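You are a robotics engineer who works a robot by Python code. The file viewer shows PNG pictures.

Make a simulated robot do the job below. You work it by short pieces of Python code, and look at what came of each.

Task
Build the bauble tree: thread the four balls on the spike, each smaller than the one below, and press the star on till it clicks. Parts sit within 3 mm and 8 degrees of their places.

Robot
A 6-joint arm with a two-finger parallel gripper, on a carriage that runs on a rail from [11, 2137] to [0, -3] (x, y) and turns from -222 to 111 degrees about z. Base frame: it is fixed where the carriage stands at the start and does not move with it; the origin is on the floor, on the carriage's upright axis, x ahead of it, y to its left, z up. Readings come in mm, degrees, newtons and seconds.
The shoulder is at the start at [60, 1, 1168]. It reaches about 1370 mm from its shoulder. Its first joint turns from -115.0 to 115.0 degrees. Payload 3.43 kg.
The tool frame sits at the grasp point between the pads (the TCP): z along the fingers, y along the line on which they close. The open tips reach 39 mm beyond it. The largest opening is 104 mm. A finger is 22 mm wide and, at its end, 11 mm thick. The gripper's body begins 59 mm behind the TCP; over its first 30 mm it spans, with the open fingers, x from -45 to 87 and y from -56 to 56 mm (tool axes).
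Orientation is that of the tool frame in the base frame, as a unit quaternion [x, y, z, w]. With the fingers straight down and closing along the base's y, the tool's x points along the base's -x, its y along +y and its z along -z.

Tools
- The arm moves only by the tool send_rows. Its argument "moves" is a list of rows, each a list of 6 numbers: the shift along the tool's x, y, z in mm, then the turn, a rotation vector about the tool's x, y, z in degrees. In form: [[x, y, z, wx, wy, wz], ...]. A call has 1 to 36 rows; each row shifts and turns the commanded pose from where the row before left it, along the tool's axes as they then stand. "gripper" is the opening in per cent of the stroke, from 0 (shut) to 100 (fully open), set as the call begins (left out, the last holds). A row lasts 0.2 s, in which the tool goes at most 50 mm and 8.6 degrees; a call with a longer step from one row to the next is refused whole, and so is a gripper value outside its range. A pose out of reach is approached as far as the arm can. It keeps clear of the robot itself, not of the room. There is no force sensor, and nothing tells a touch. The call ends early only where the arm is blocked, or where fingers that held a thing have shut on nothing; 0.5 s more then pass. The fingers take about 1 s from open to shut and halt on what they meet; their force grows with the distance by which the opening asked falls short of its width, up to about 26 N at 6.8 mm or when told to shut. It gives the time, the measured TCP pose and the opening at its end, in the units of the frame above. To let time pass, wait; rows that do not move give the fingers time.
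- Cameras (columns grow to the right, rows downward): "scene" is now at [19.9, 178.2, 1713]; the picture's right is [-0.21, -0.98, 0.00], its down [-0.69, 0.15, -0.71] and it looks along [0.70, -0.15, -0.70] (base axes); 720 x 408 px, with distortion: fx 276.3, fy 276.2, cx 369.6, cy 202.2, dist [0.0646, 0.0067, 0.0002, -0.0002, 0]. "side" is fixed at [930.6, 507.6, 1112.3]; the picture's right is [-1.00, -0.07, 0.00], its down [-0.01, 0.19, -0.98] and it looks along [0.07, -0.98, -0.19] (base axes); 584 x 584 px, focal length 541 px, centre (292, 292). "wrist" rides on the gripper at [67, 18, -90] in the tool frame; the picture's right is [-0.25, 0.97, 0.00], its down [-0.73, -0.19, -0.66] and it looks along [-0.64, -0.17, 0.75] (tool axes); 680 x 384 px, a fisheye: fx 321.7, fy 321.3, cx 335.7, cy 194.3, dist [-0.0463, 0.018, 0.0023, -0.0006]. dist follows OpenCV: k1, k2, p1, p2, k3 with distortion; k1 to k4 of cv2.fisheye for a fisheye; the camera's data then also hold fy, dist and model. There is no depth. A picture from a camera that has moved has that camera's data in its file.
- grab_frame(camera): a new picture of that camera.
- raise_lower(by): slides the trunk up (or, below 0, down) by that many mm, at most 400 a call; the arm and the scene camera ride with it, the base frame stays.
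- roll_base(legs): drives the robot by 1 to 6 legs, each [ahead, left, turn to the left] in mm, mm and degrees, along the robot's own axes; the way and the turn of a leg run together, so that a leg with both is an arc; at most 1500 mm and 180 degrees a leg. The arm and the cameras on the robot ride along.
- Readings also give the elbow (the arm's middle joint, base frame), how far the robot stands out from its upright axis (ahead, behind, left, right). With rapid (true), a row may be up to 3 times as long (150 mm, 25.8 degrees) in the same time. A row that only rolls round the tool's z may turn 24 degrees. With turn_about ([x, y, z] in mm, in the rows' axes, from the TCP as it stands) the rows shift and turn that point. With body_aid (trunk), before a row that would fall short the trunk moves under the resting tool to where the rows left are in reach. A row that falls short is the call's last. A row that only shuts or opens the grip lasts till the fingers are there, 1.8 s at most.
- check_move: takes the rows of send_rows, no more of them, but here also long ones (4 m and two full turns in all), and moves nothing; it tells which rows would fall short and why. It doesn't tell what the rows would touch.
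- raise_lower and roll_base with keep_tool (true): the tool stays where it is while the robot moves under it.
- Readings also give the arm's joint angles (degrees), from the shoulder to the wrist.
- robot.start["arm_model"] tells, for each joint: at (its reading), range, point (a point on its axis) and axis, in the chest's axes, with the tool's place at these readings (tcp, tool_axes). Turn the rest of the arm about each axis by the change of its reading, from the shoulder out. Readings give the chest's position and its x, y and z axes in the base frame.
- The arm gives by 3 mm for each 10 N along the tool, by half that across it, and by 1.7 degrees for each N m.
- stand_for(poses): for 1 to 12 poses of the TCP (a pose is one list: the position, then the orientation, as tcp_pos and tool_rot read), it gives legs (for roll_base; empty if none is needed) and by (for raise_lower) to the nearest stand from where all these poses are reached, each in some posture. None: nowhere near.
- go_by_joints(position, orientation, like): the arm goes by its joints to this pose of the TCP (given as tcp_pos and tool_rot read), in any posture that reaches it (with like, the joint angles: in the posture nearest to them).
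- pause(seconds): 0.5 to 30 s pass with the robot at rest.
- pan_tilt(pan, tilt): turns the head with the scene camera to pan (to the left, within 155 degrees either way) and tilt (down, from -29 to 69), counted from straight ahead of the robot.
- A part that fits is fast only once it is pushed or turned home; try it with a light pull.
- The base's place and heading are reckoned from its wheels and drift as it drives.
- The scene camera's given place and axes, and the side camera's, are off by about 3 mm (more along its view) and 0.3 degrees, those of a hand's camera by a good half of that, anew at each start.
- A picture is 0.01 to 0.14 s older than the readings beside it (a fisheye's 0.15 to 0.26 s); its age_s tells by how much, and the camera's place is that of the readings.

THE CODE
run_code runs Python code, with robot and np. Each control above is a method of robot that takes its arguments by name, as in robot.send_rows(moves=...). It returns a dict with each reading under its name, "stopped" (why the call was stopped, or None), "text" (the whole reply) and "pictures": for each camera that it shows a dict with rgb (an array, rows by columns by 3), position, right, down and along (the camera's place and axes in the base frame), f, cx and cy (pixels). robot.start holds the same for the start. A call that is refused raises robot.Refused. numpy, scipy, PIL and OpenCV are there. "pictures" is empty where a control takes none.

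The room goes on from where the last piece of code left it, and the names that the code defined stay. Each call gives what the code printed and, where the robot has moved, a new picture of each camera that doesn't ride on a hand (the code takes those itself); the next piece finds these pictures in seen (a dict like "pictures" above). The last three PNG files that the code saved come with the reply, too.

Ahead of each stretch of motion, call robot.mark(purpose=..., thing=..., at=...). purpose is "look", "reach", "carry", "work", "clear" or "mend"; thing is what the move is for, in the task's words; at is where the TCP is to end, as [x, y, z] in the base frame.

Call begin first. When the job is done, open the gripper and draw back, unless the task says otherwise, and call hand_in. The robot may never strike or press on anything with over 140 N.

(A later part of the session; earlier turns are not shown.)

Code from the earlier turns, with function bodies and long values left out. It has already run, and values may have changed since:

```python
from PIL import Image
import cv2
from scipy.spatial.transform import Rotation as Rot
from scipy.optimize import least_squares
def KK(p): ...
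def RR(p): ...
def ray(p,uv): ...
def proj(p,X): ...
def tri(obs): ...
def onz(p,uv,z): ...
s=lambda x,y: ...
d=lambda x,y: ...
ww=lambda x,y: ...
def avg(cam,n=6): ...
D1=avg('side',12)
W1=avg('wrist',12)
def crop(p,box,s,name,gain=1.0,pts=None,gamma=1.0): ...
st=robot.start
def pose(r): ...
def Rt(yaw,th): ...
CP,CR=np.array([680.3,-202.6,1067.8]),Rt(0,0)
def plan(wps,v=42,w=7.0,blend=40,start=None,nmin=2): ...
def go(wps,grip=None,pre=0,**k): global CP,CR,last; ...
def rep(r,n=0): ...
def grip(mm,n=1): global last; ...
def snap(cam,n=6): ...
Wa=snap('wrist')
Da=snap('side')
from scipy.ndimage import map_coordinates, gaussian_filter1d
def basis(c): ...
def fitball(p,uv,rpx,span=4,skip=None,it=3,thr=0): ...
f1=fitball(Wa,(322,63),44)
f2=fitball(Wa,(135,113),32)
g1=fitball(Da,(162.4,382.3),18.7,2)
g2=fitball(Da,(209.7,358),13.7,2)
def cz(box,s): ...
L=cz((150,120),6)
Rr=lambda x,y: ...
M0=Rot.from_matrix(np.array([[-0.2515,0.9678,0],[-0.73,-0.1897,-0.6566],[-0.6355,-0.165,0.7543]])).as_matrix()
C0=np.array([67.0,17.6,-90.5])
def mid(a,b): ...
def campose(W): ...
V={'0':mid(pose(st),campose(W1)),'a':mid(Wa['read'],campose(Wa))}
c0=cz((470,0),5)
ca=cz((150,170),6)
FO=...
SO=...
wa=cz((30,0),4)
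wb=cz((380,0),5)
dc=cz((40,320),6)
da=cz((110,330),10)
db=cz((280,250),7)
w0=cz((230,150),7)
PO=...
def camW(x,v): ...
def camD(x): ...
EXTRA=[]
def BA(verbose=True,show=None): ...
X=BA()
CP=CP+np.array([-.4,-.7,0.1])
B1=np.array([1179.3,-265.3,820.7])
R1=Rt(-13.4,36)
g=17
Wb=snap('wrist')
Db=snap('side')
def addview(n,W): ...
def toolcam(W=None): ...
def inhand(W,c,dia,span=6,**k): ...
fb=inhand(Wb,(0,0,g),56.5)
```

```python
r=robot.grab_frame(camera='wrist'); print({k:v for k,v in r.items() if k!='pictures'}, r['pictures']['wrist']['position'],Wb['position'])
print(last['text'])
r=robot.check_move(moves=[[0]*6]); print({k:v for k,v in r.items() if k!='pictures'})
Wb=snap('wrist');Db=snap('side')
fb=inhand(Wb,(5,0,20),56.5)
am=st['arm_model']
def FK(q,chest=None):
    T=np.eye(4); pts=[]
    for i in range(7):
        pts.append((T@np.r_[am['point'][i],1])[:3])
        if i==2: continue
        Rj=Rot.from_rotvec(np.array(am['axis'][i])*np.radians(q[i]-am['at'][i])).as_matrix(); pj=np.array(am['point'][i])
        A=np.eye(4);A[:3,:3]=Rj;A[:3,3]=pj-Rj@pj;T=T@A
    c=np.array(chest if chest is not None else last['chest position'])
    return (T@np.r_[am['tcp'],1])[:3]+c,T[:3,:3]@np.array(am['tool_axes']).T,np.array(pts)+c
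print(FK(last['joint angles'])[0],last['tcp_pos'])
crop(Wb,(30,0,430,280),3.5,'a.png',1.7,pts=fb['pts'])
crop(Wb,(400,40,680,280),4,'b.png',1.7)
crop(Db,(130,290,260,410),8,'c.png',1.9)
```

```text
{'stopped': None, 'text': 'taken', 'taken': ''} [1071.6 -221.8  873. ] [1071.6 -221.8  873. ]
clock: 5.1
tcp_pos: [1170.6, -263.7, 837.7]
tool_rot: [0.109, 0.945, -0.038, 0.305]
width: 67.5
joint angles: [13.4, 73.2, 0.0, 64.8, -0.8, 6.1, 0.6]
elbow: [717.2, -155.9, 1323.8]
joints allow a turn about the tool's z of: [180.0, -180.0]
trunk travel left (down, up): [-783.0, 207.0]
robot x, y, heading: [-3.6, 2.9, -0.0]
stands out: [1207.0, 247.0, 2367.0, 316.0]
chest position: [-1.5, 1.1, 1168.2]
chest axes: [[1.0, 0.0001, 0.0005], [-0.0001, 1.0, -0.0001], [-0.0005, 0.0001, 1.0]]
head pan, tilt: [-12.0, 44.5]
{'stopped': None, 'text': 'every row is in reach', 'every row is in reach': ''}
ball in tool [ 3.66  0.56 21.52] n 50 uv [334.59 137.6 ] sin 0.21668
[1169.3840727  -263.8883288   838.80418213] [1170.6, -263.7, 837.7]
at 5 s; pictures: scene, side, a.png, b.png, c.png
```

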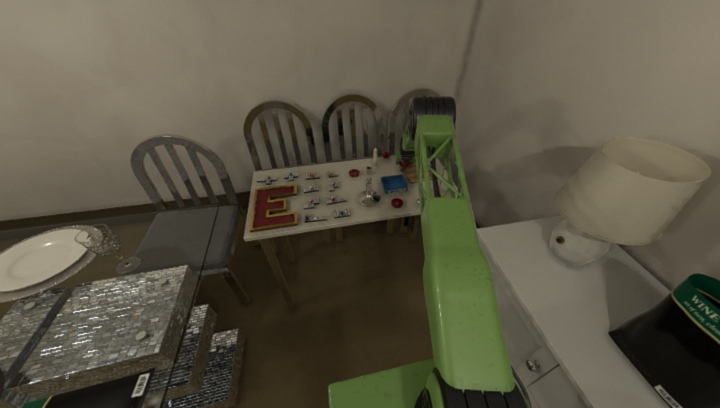

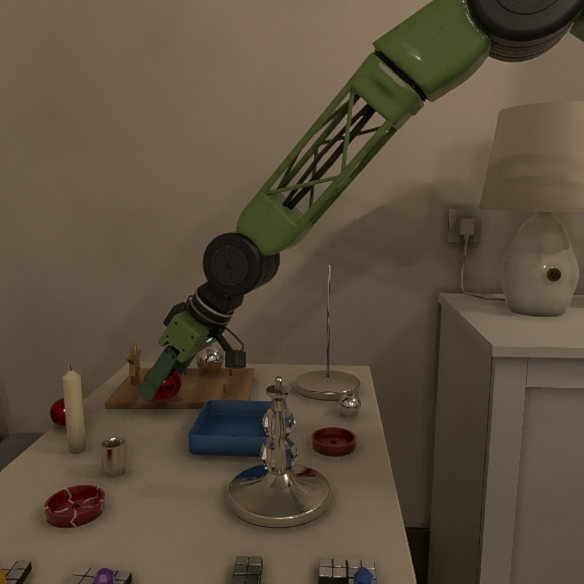

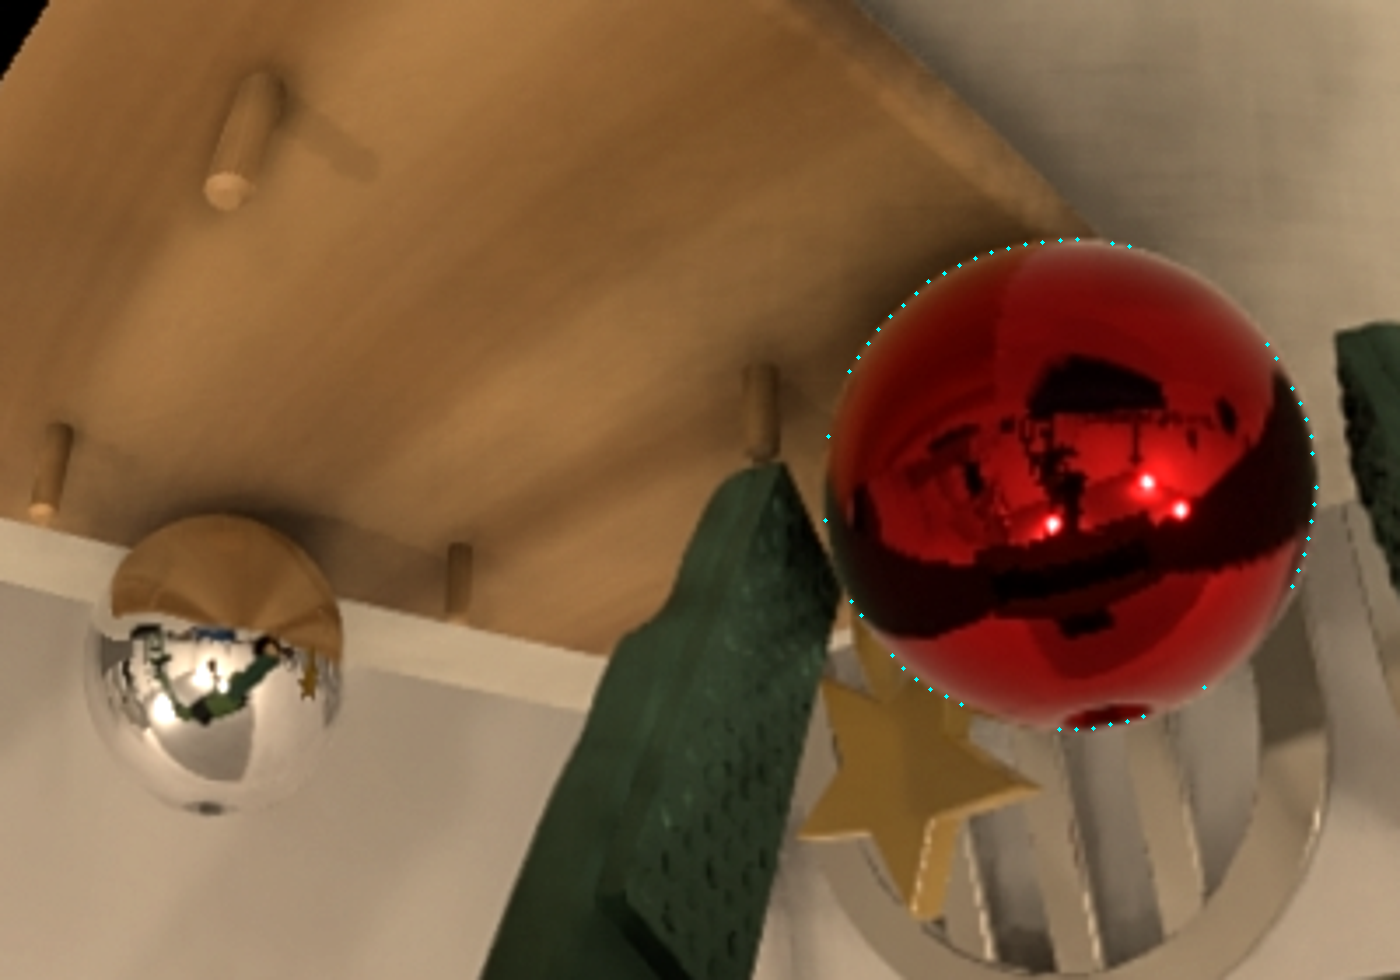

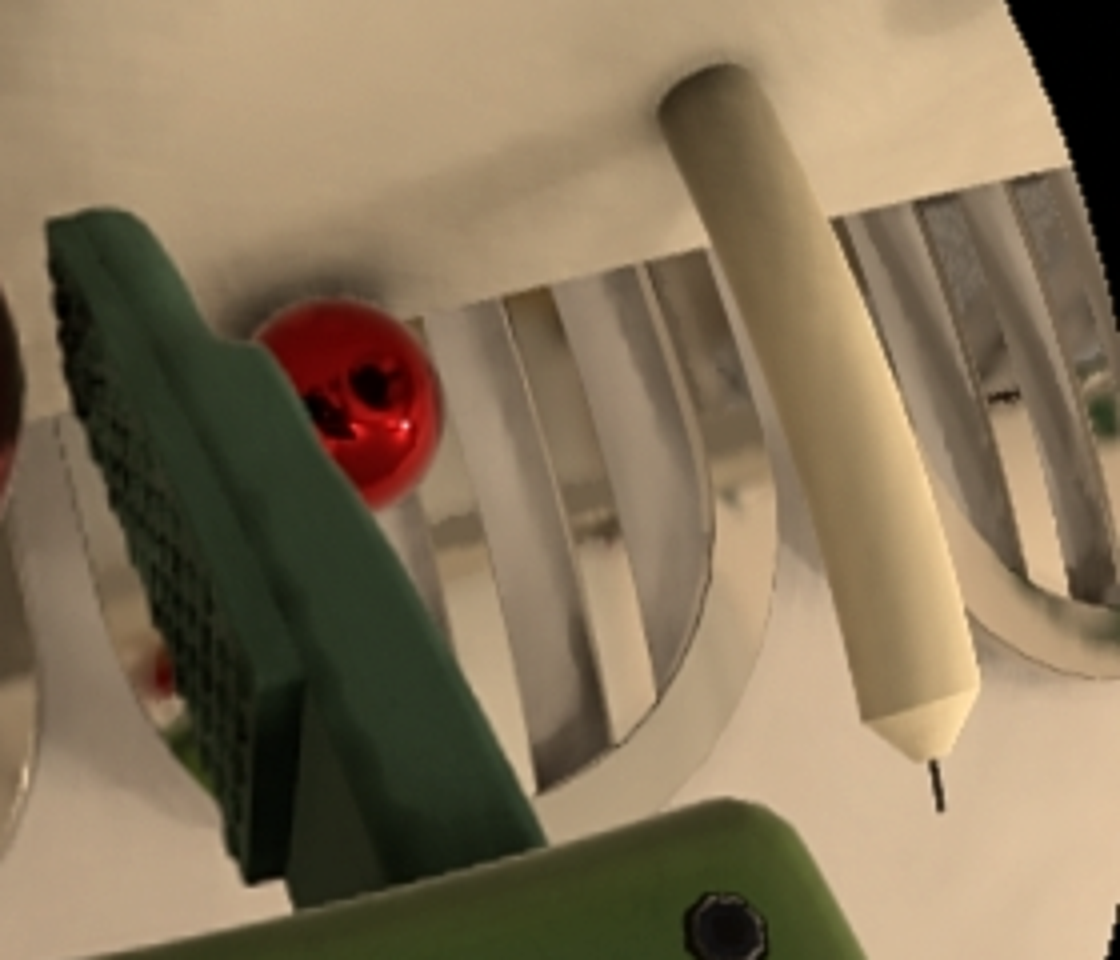

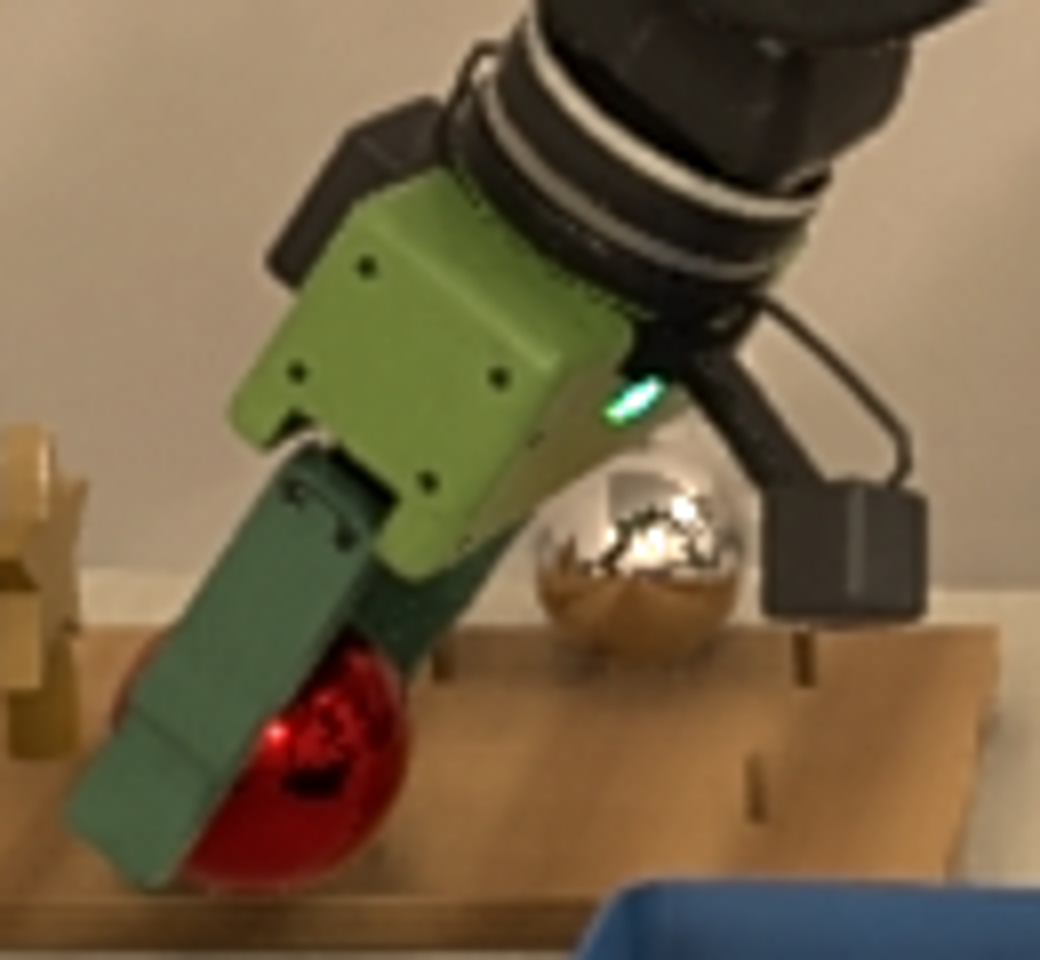

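```python
V['b']=campose(Wb)
ba=cz((30,0),3.5);bb=cz((400,40),4);bc=cz((130,290),8)
fb2=fitball(Wb,ba(213,663),42,3)
PO['b1'].append(('b',fb['uv']));PO['b2'].append(('b',fb2['uv']));PO['h1'].append(('b',ba(1107,717)));PO['h2'].append(('b',ba(207,806)))
PO['wick'].append(('b',bb(940,812)));PO['pegA'].append(('b',ba(42,513)))
PO['pegC']=[('b',ba(228,190)),('d',da(1146,548))]
PO['pegDbase']=[('b',ba(761,372)),('a',wa(928,195))]
PO['startop'].append(('b',ba(925,918)))
SO+=[('b',(-1,0),bc(366,266)),('b',(1,0),bc(498,377)),('b',(-1,1),bc(297,372)),('b',(1,1),bc(428,481))]
FO+=[('b','w',67.6,(1,-1,1),ba(781,460)),('b','w',67.6,(1,1,1),bb(44,219)),('b','w',67.6,(1,1,0),bb(256,690)),('b','w',67.6,(-1,1,0),bb(243,886)),('b','w',67.6,(1,-1,0),ba(625,893))]
X=BA()
pb=X['p']['pegDbase']; Ca=camW(X,'a')[0]
for z in (803,805,807,809): print(onz(Ca,wa(928,247),z))
Cb,Pb,Rb=camW(X,'b')
print('peg top in tool',Rb.T@(np.r_[pb[:2],806]-Pb),'ball',Rb.T@(X['p']['b1']-Pb))
print(2*np.sin(fb['al'])*np.linalg.norm(X['p']['b1']-Cb['position']),2*np.sin(fb2['al'])*np.linalg.norm(X['p']['b2']-Cb['position']))
```

```text
d [ 0.71  4.63 -2.54 -0.18 -0.2  -0.23]
w [ 2.24 -0.01 -0.49 -0.11 -0.17 -0.15]
f [ 10.71  39.07 -31.05   1.51]
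s [  15.01   57.86  -79.25 -103.79]
z [-6.69 -4.78]
0 [-0.04 -0.02 -0.03 -0.02  0.07 -0.  ]
a [ 1.48 -0.08 -0.14  0.09  0.07  0.21]
b [-1.11  0.05  0.21  0.02 -0.13 -0.09]
fing 2.9 scr 1.2 []
b1 [1181.9 -265.9  819.2] sd [1.4 0.6 0.8] [-1.  -1.2 -0.2  1.2  0.4  1.2]
b2 [1137.8 -402.9  815.2] sd [1.4 1.9 1.1] [ 0.6  0.5 -0.   1.8 -0.7  0.3]
h1 [1181.  -265.4  847.5] sd [1.4 0.6 0.7] [ 1.3  1.4  0.9  0.8 -0.5 -0.3]
h2 [1138.1 -405.4  838.4] sd [1.3 1.8 0.9] [-0.1  0.  -0.4  0.9 -0.2  0.4]
wick [1251.2 -119.   896. ] sd [1.4 0.8 0.7] [-3.3 -0.7 -0.4  0.5  1.6  1.4]
pegA [1098.2 -387.2  802.7] sd [1.2 1.8 1.2] [ 0.3  0.6  0.1 -1.8 -0.1 -1.1]
pegB [1177.7 -382.1  804.6] sd [1.5 1.5 1.1] [-0.  -0.1 -0.  -0.1]
bc_fr [1059.7 -423.8  791.9] sd [1.2 1.7 1.3] [ 0.8 -0.1  0.8 -0.5 -0.3 -0. ]
bc_nl [1269.2 -252.9  791.5] sd [1.6 0.8 0.9] [-0.  -0.2 -0.1 -0.2]
startop [1250.6 -335.4  862.4] sd [1.6 0.9 0.8] [-0.3 -0.6 -0.1 -0.9  0.3 -0.1]
starL [1246.6 -307.1  844.2] sd [1.6 0.9 1.2] [-0.2 -2.1 -0.5 -3.6]
b4 [ 894.9 -257.1  793.9] sd [0.8 1.2 1.2] [ 0.1 -2.7 -0.6 -0.6]
h4 [ 895.1 -257.4  809.1] sd [0.8 1.2 1.1] [ 0.  -0.1 -0.1 -0.1]
sb [ 928.  -360.9  798.6] sd [0.9 1.5 1.2] [-0.1  1.6  0.5  0.6]
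pegC [1092.9 -303.5  804. ] sd [1.2 1.6 1.3] [0.1 0.1 0.3 0.1]
pegDbase [1172.1 -303.4  792.5] sd [2.2 1.5 1.7] [-1.  -0.2  1.8  0.4]
[1172.95265006 -305.10694851  803.        ]
[1170.91667357 -303.72716994  805.        ]
[1168.88069708 -302.34739136  807.        ]
[1166.84472059 -300.96761279  809.        ]
peg top in tool [ 11.19548808 -38.34112163  33.03015083] ball [ 2.60044663  0.40598584 22.80790434]
57.63183185920501 49.812387402440834
at 5 s; pictures: none, as the robot has not moved
```

```python
def shift(A,B,box):
    a=cv2.cvtColor(A['rgb'],cv2.COLOR_RGB2GRAY).astype(np.float32);b=cv2.cvtColor(B['rgb'],cv2.COLOR_RGB2GRAY).astype(np.float32)
    t=a[box[1]:box[3],box[0]:box[2]];M=np.array([[1,0,box[0]],[0,1,box[1]]],np.float32)
    cc,M=cv2.findTransformECC(t,b,M,cv2.MOTION_TRANSLATION,(3,100,1e-5),None,1); return round(cc,3),(M[:,2]-box[:2]).round(2)
for n,b in dict(corner=(100,395,120,412),star=(124,338,146,388),far=(244,362,262,380),candle=(60,360,86,390)).items(): print(n,shift(Da,Db,b))
```

```text
corner (0.994, array([-0.26, -0.03]))
star (0.975, array([-0.21, -0.03]))
far (0.903, array([1.73, 0.33]))
candle (0.997, array([ 0.1 , -0.07]))
at 5 s; pictures: none, as the robot has not moved
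```

```python
tgt=CP+np.array([3.5,-0.8,5.0])
robot.mark(purpose='mend',thing='largest ball',at=list(tgt))
go([(tgt,R1)],grip=62,v=10,nmin=2)
Wc=snap('wrist'); addview('c',Wc)
fc=inhand(Wc,(1,0,21),56.5)
crop(Wc,(140,30,540,280),3,'a.png',1.7,pts=fc['pts'])
```

```text
2 rows stopped None cmd [1173.1 -263.8  839.5] err [0.6 0.6 0.6] roterr [-0.18  0.25  0.28] w 62.5 chest [-0.8, 1.0, 1167.9] q [13.3, 73.3, 0.0, 64.3, -1.6, 6.6, 1.4]
view c read-cmd [0.6 0.6 0.6] cam-cmd [0.2 0.8 0.4] [-0.25  0.14  0.18]
ball in tool [ 5.2   1.99 19.37] n 51 uv [337.04 136.43] sin 0.21977
at 6 s; pictures: scene, side, a.png
```

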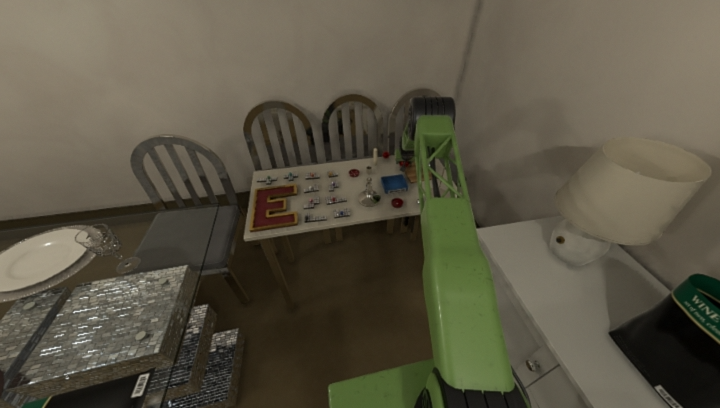

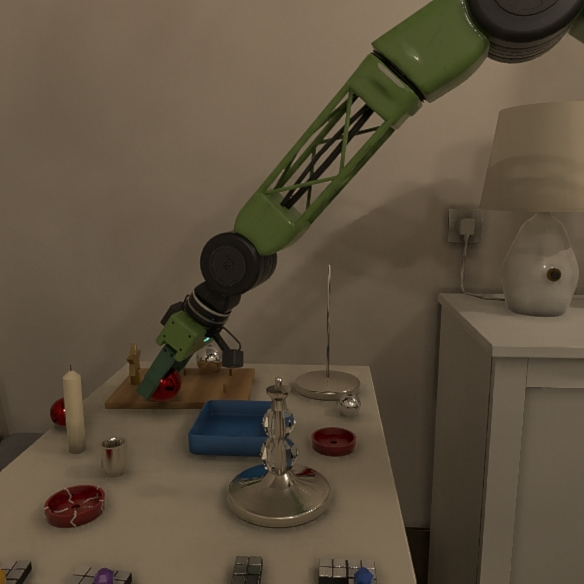

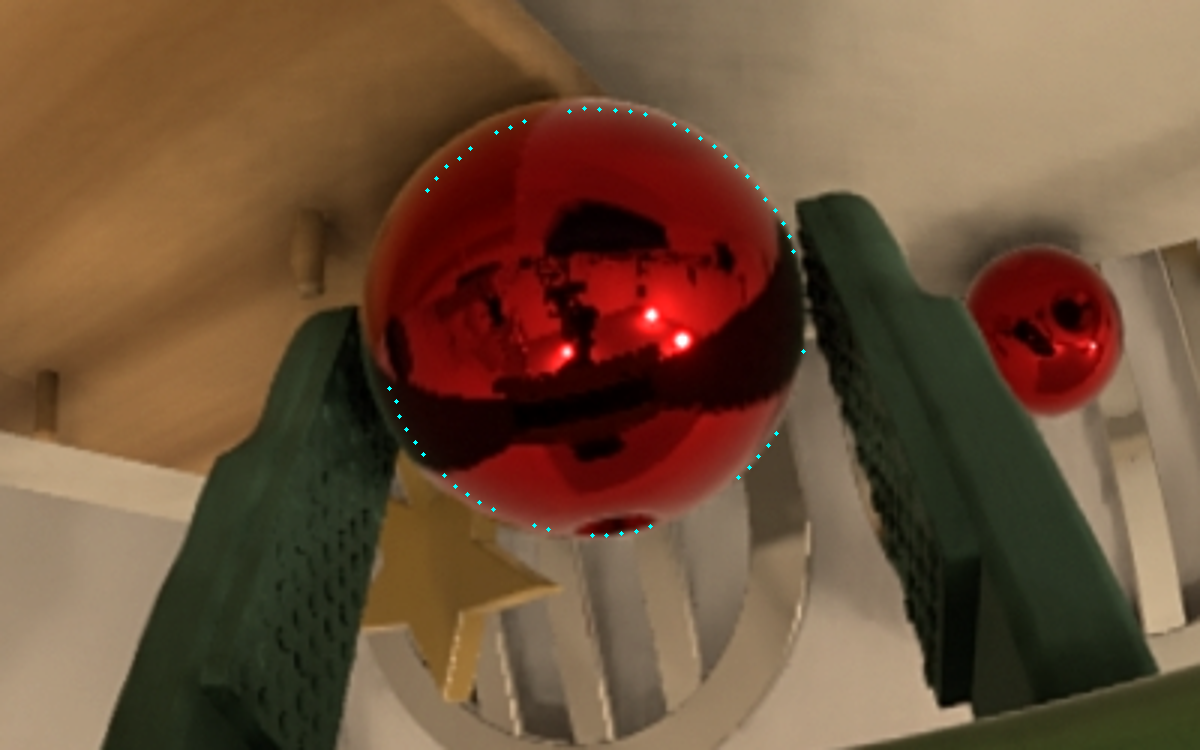

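```python
from scipy.optimize import minimize
def fitball(p,uv,rpx,span=4,skip=None):
    img=np.log(p.get('fl',p['rgb'].astype(float))+12)
    c=ray(p,uv); al=np.arccos(c@ray(p,(uv[0],uv[1]+rpx))); pix=al/rpx; a,b=basis(c)
    phs=np.radians(np.arange(0,360,2)); ts=np.arange(-2.6*span,2.6*span+.01,.2); G=[]
    for ph in phs:
        t=al+ts*pix; D=np.outer(np.cos(t),c)+np.outer(np.sin(t),np.cos(ph)*a+np.sin(ph)*b); q=proj(p,p['position']+D*200)
        v=np.array([map_coordinates(img[...,j],[q[:,1],q[:,0]],order=1,mode='nearest') for j in range(3)])
        g=gaussian_filter1d(v,2.5,axis=1,order=1,mode='nearest')-gaussian_filter1d(v,9,axis=1,order=1,mode='nearest')
        g=np.linalg.norm(g,axis=0)
        if skip and skip(*q[len(q)//2]): g*=0
        G.append(np.sqrt(g))
    G=np.array(G); ii=np.arange(len(phs))
    def sc(x):
        pr=x[0]*np.cos(phs)+x[1]*np.sin(phs); rr=pr+np.sqrt(np.maximum((rpx+x[2])**2-(x[0]**2+x[1]**2-pr**2),0))-rpx
        return -map_coordinates(G,[ii,(rr-ts[0])/.2],order=1).mean()
    gr=np.arange(-span,span+.01,span/8); best=min(((sc((i,j,k)),(i,j,k)) for i in gr for j in gr for k in gr))
    x=minimize(sc,best[1],method='Nelder-Mead',options=dict(initial_simplex=np.array(best[1])+np.r_[[[0,0,0]],np.eye(3)*.3])).x
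    c=c+x[0]*pix*a+x[1]*pix*b;c/=np.linalg.norm(c);al+=x[2]*pix;a,b=basis(c)
    ph=np.radians(np.arange(0,360,12)); pts=proj(p,p['position']+200*(np.cos(al)*c+np.sin(al)*(np.outer(np.cos(ph),a)+np.outer(np.sin(ph),b))))
    return dict(uv=proj(p,p['position']+c*200),al=al,c=c,pts=pts,n=x.round(1))
Wc=snap('wrist',12)
fc=inhand(Wc,(5,0,19),57.5);fb=inhand(Wb,(4,0,22),57.5)
f1=fitball(Wa,f1['uv'],45,3);print(f1['uv'],np.sin(f1['al']))
fc3=fitball(Wc,cz((140,30),3)(1044,329),28,2);print(fc3['uv'],np.sin(fc3['al']))
crop(Wc,(140,30,540,280),3,'a.png',1.7,pts=np.r_[fc['pts'],fc3['pts']])
crop(Wc,(450,100,530,180),12,'b.png',2,gamma=.6)
crop(D1,(42,388,90,436),18,'c.png',2,gamma=.6)
```

```text
ball in tool [ 7.27  0.97 17.88] n [ 0.8 -3.8  1.3] uv [333.21 134.58] sin 0.22751
ball in tool [ 3.01  0.47 23.07] n [ 1.7  0.4 -0.7] uv [334.71 137.04] sin 0.21617
[322.0364596   63.95084122] 0.13922388919444023
[487.97930408 140.07976948] 0.08238836962610059
at 6 s; pictures: a.png, b.png, c.png
```

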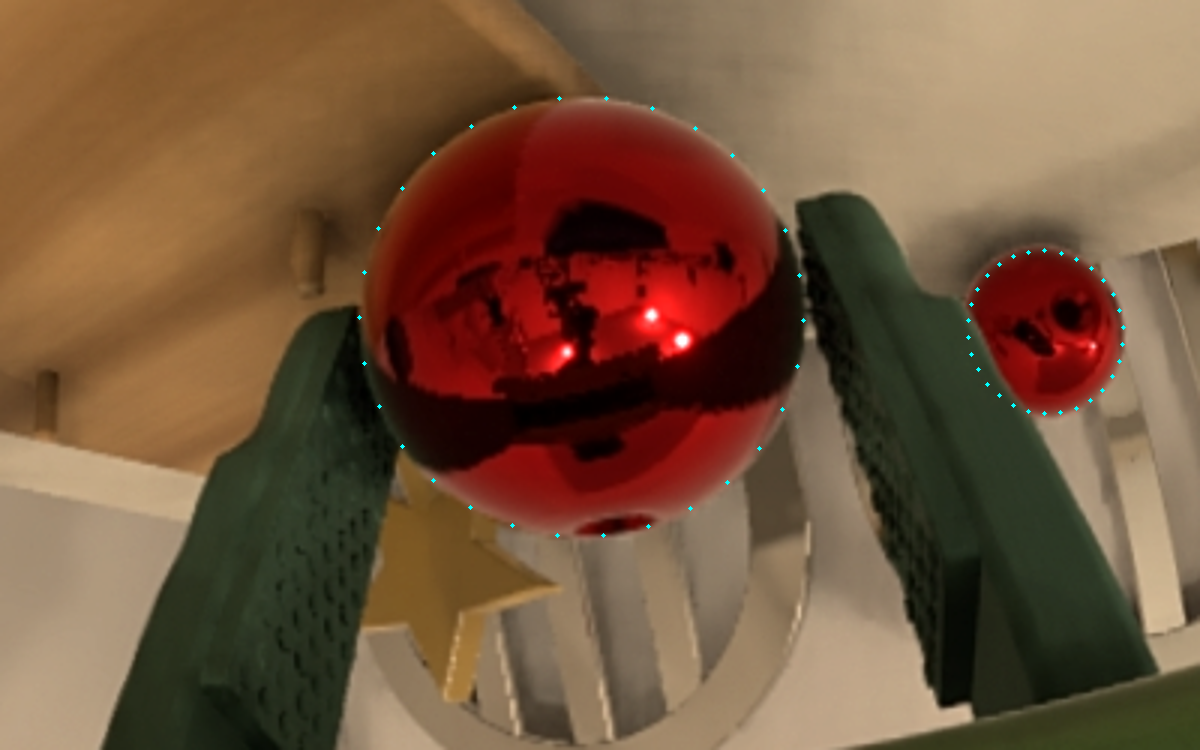

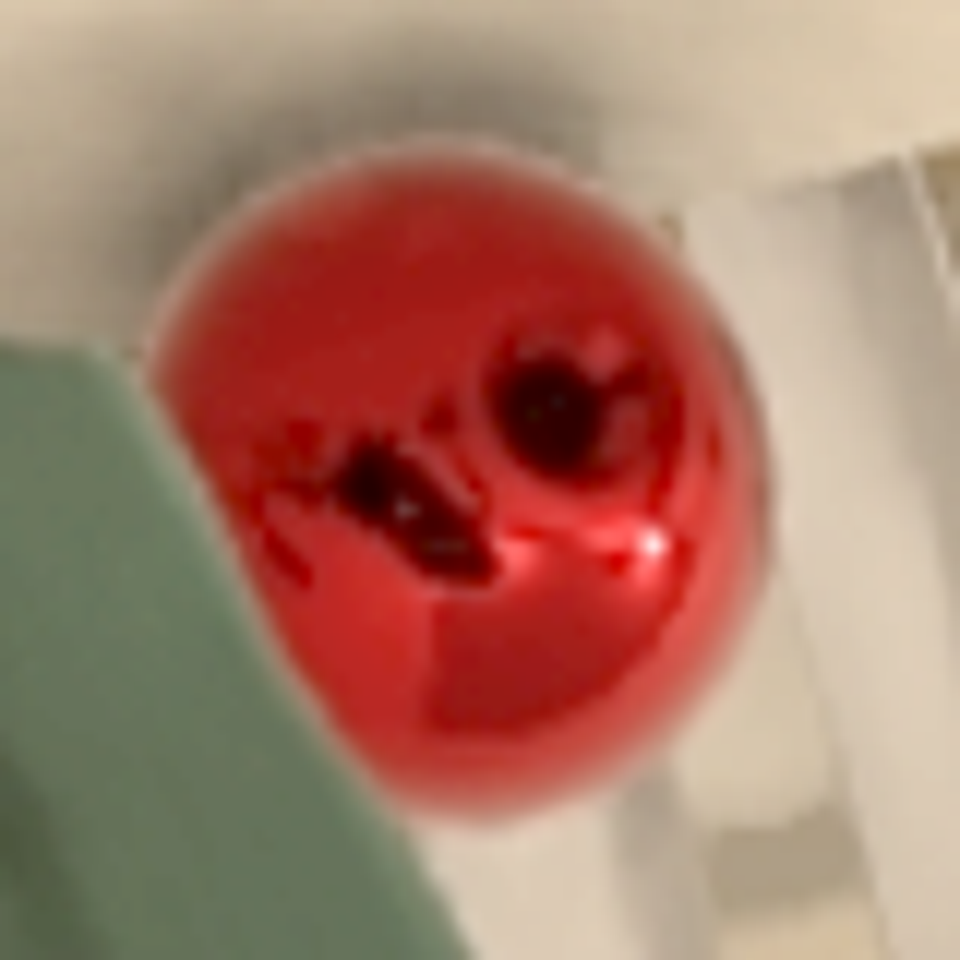

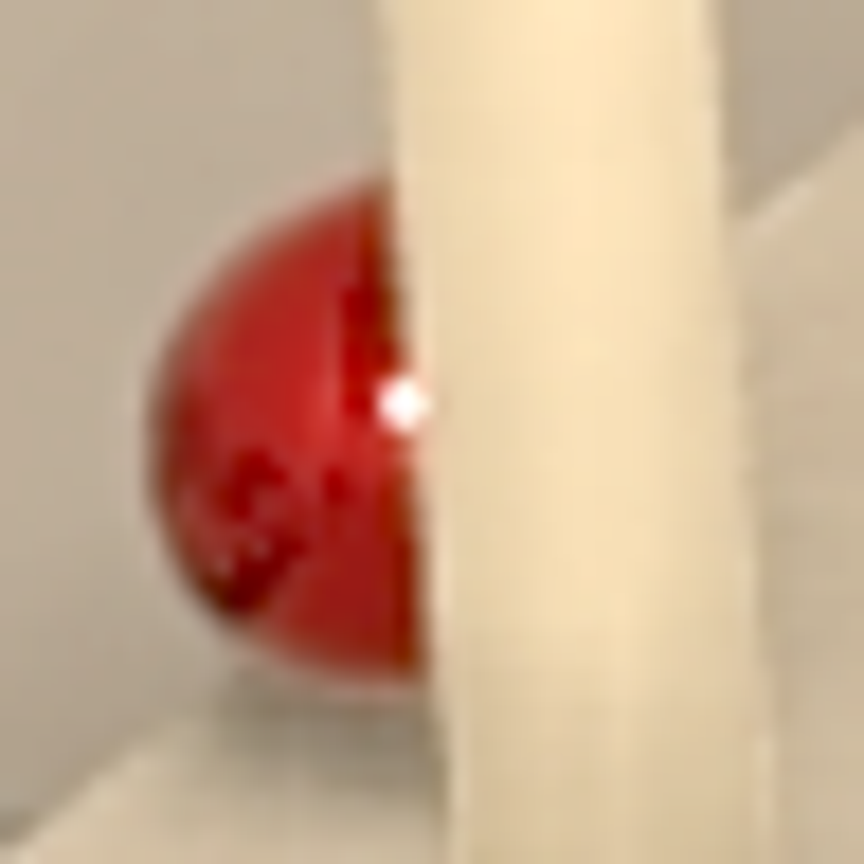

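```python
hd=lambda yaw:np.array([np.cos(np.radians(yaw)),np.sin(np.radians(yaw)),0])
tgt=CP-5*hd(-13.4)+0.8*CR[:,1]
robot.mark(purpose='reach',thing='largest ball',at=list(tgt))
go([(tgt,R1)],v=10,nmin=2)
Wd=snap('wrist'); addview('dd',Wd); fd=inhand(Wd,(3.3,0,21),57.5)
grip(52,2)
We=snap('wrist'); fe=inhand(We,(3.3,0,21),57.5)
crop(Wd,(140,30,540,280),3,'a.png',1.7,pts=fd['pts'])
crop(We,(140,30,540,280),3,'b.png',1.7,pts=fe['pts'])
```

```text
2 rows stopped None cmd [1168.4 -261.8  839.5] err [2.5 1.  1.3] roterr [-0.25  0.25  0.14] w 62.5 chest [-1.0, 1.1, 1168.0] q [13.2, 72.9, 0.0, 65.3, -2.0, 5.9, 1.8]
view dd read-cmd [2.5 1.  1.3] cam-cmd [1.4 0.1 1.5] [-0.24  0.05  0.07]
ball in tool [ 6.1  -0.14 20.47] n [-2.1 -5.   1. ] uv [331.3  134.33] sin 0.22231
0 rows stopped None cmd [1168.4 -261.8  839.5] err [2.5 0.9 1.2] roterr [-0.25  0.25  0.14] w 57.5 chest [-1.0, 1.1, 1168.0] q [13.2, 72.9, 0.0, 65.2, -1.9, 5.9, 1.8]
ball in tool [ 5.2   0.42 20.21] n [-0.2 -3.1  0.9] uv [333.22 136.21] sin 0.22207
at 8 s; pictures: scene, side, a.png, b.png
```

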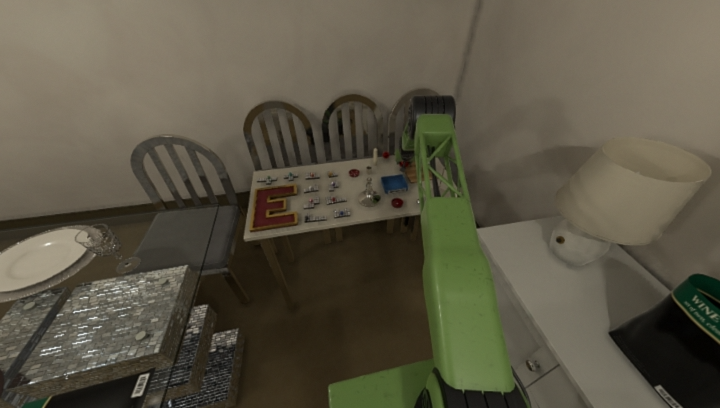

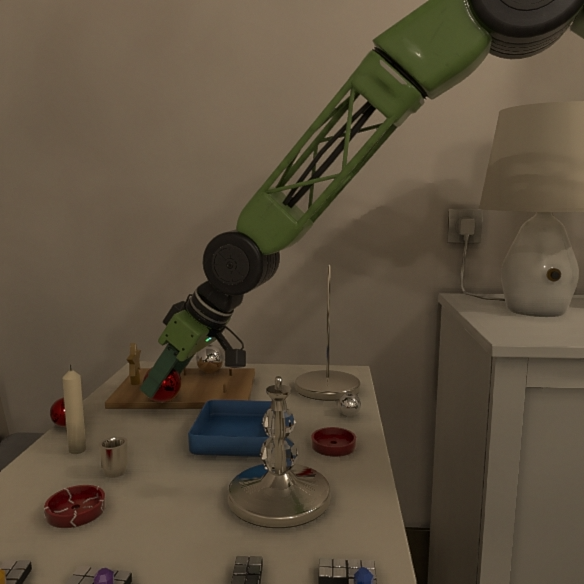

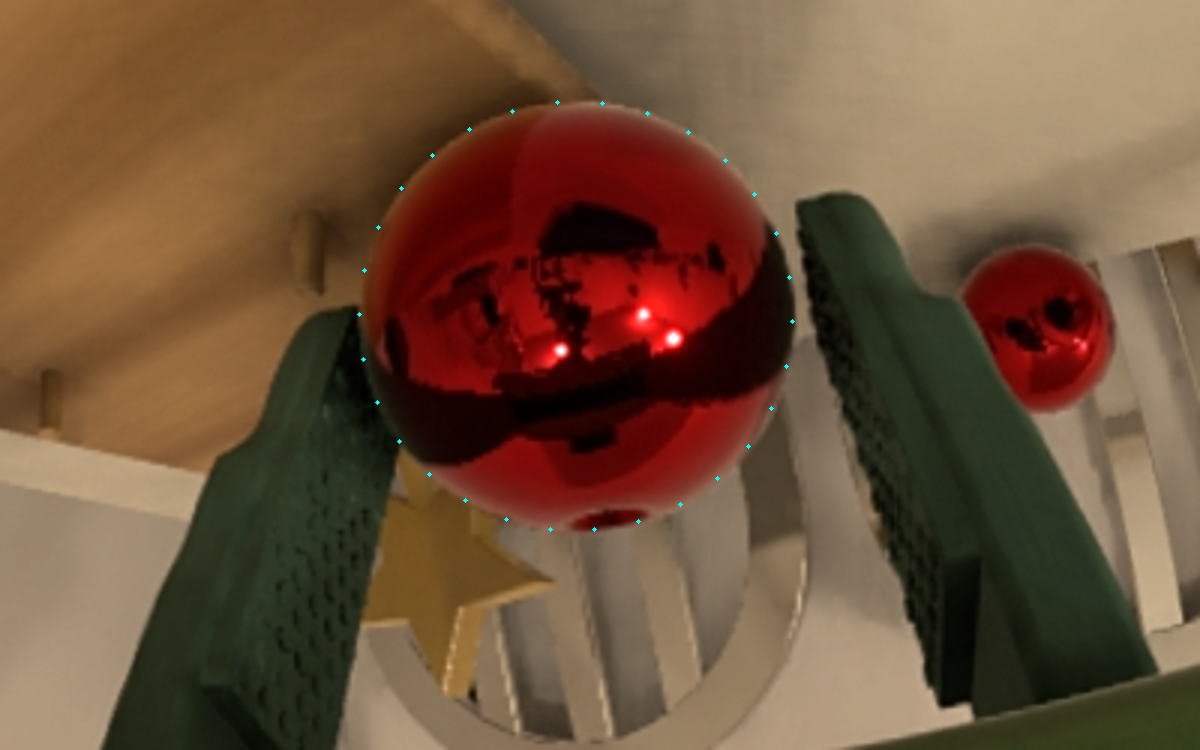

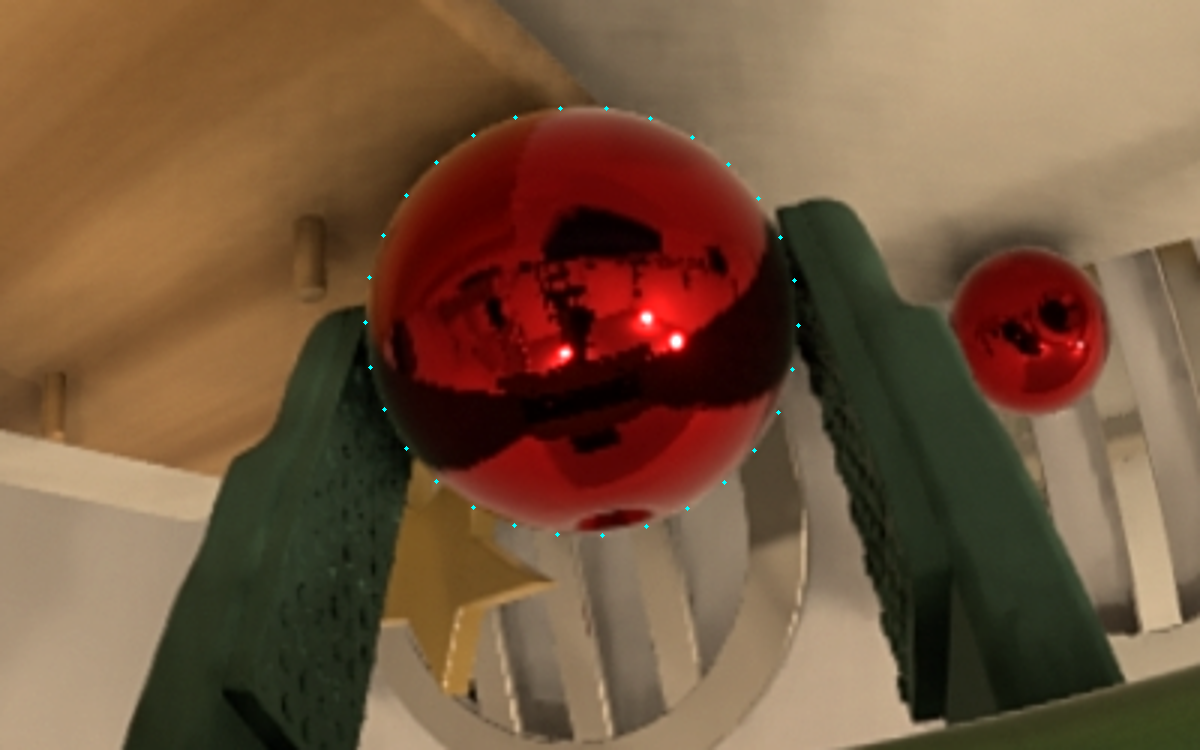

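```python
import time
def snap(cam,n=8,wait=0):
    if wait: time.sleep(wait)
    ps=[robot.grab_frame(camera=cam)['pictures'][cam] for i in range(n+2)][2:]
    q=dict(ps[-1]); q['fl']=np.mean([a['rgb'].astype(float) for a in ps],0); q['rgb']=q['fl'].round().astype(np.uint8)
    q['cmd']=(CP.copy(),CR.copy()); q['read']=pose(last); return q
rad=lambda p:np.degrees(np.arctan2(p[1]-1,p[0]-59))
gb=np.array([4.6,0.3,21.0])
def T(ball,R,g=None): return (np.array(ball,float)-R@(gb if g is None else g),R)
SP=np.array([928,-361,991.])
b0=CP+CR@gb
way=[b0+[0,0,70],np.array([1140,-281,985]),np.array([1080,-304,1040]),np.array([1000,-334,1048]),SP+[0,0,29+16]]
wps=[T(b,Rt(rad(b),36)) for b in way]
rows,ps=plan(wps); print(robot.check_move(moves=rows)['text'])
robot.mark(purpose='carry',thing='largest ball',at=list(T([928,-361,828],wps[-1][1])[0]))
go(wps)
```

```text
would fall short: row 12, 13 (row 12: the arm would meet the robot's body; short by 21.0 mm and 1.0 degrees; no clear posture reaches the last pose from here; it does with the tool turned by [-11.0, 5.0, -9.0] degrees about the base axes; with body_aid the robot looks for a place from which the rows are in reach)
13 rows stopped stopped in row 6: the held thing left the tool; the commanded pose is now the measured one cmd [ 919.9 -358.  1055.7] err [219.3  80.6 -65.1] roterr [-0.25  0.24  7.9 ] w 51.6 chest [-1.3, 1.1, 1168.0] q [14.4, 61.6, 0.0, 73.2, -1.8, 9.3, 1.8]
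at 9 s; pictures: scene, side
```

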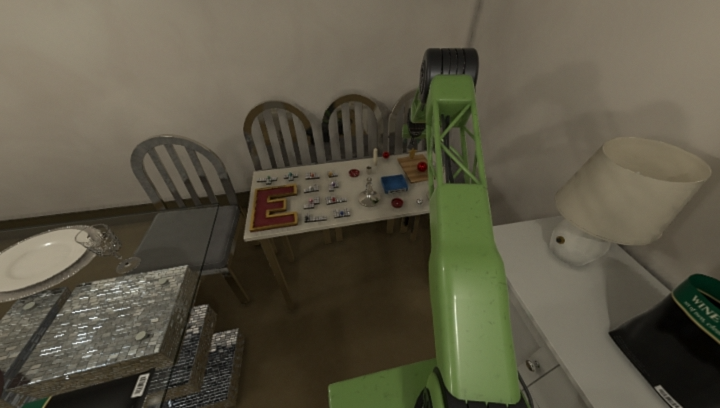

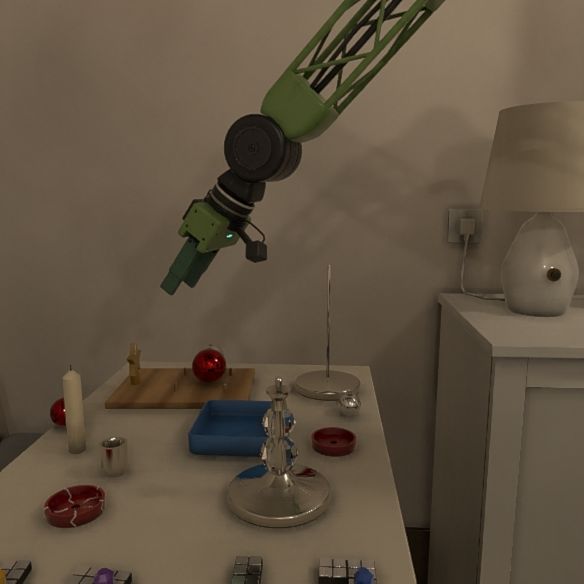

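```python
Wf=snap('wrist');Df=snap('side'); addview('f',Wf); ff=inhand(Wf,gb,58,4)
Cf=camW(dict(X,v={'f':np.zeros(6)}),'f')[0]
crop(Wf,(140,0,540,250),3.5,'a.png',1.7,pts=np.r_[ff['pts'],proj(Cf,[SP,SP-[0,0,20]])])
crop(Df,(290,180,400,300),8,'b.png',1.7,pts=proj(camD(X),[SP,CP+CR@gb]))
```

```text
view f read-cmd [219.3  80.6 -65.1] cam-cmd [217.6  79.7 -65.2] [-0.18  0.17  7.99]
ball in tool [ 3.78 -1.6  22.23] n [-3.9  1.1 -1. ] uv [329.34 137.63] sin 0.2194
at 10 s; pictures: a.png, b.png
```

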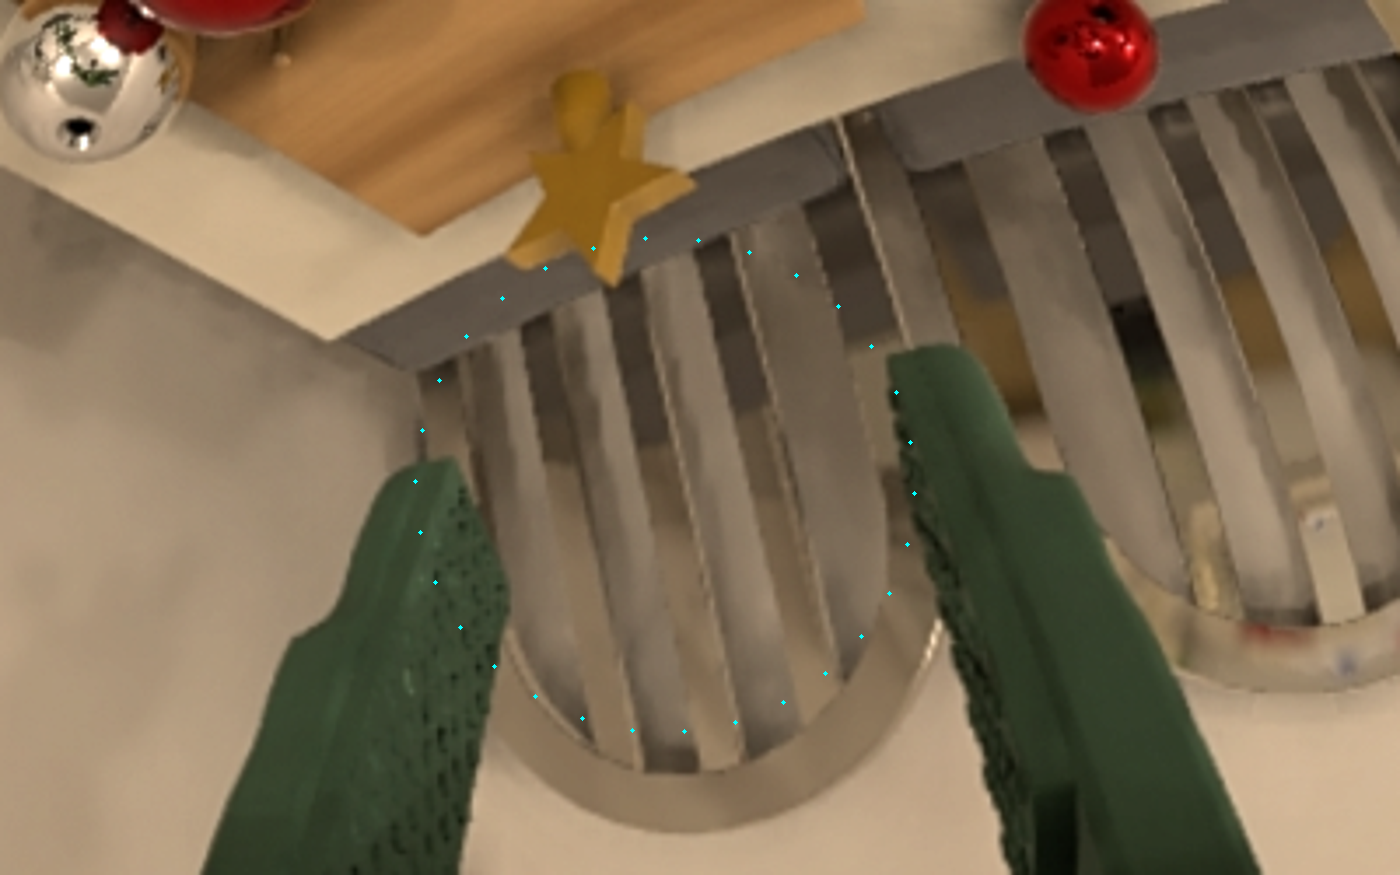

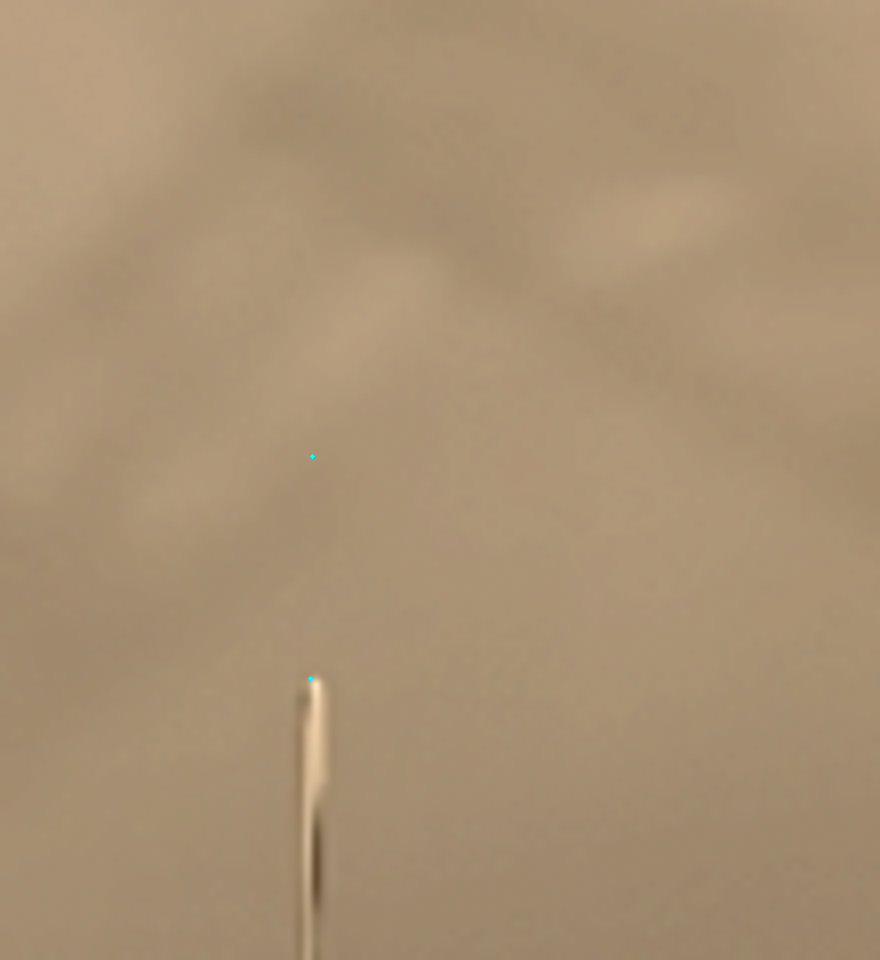

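```python
CP,CR=mid(pose(last),campose(Wf)); print(CP, last['text'])
Wf=snap('wrist',10,wait=1);Dg=snap('side',16);Sg=snap('scene',16); addview('f',Wf)
print(shift(Df,Dg,(190,345,230,386)))
a=np.hstack([crop(D,(180,335,240,395),12,None,2.2,gamma=.7) for D in (D1,Dg)]);Image.fromarray(a).save('a.png')
crop(Sg,(375,140,445,190),16,'b.png',2,gamma=.8)
crop(Wf,(0,0,680,200),2.2,'c.png',1.6)
```

```text
[1138.33824253 -277.83226781  990.56489545] clock: 9.3
tcp_pos: [1139.2, -277.4, 990.6]
tool_rot: [0.121, 0.944, -0.042, 0.305]
width: 51.6
joint angles: [14.4, 61.6, 0.0, 73.2, -1.8, 9.3, 1.8]
elbow: [667.4, -154.7, 1456.4]
joints allow a turn about the tool's z of: [170.0, -170.0]
trunk travel left (down, up): [-784.0, 206.0]
robot x, y, heading: [-3.6, 2.9, -0.0]
stands out: [1172.0, 247.0, 2367.0, 329.0]
chest position: [-1.3, 1.1, 1168.0]
chest axes: [[1.0, 0.0, 0.0002], [0.0, 1.0, 0.0], [-0.0002, 0.0, 1.0]]
head pan, tilt: [-12.0, 44.5]
stopped in row 6: the held thing left the tool; the commanded pose is now the measured one
view f read-cmd [0.9 0.4 0. ] cam-cmd [-0.9 -0.4 -0. ] [ 0.04 -0.03  0.04]
(1.0, array([-0.  , -0.01]))
at 10 s; pictures: a.png, b.png, c.png
```

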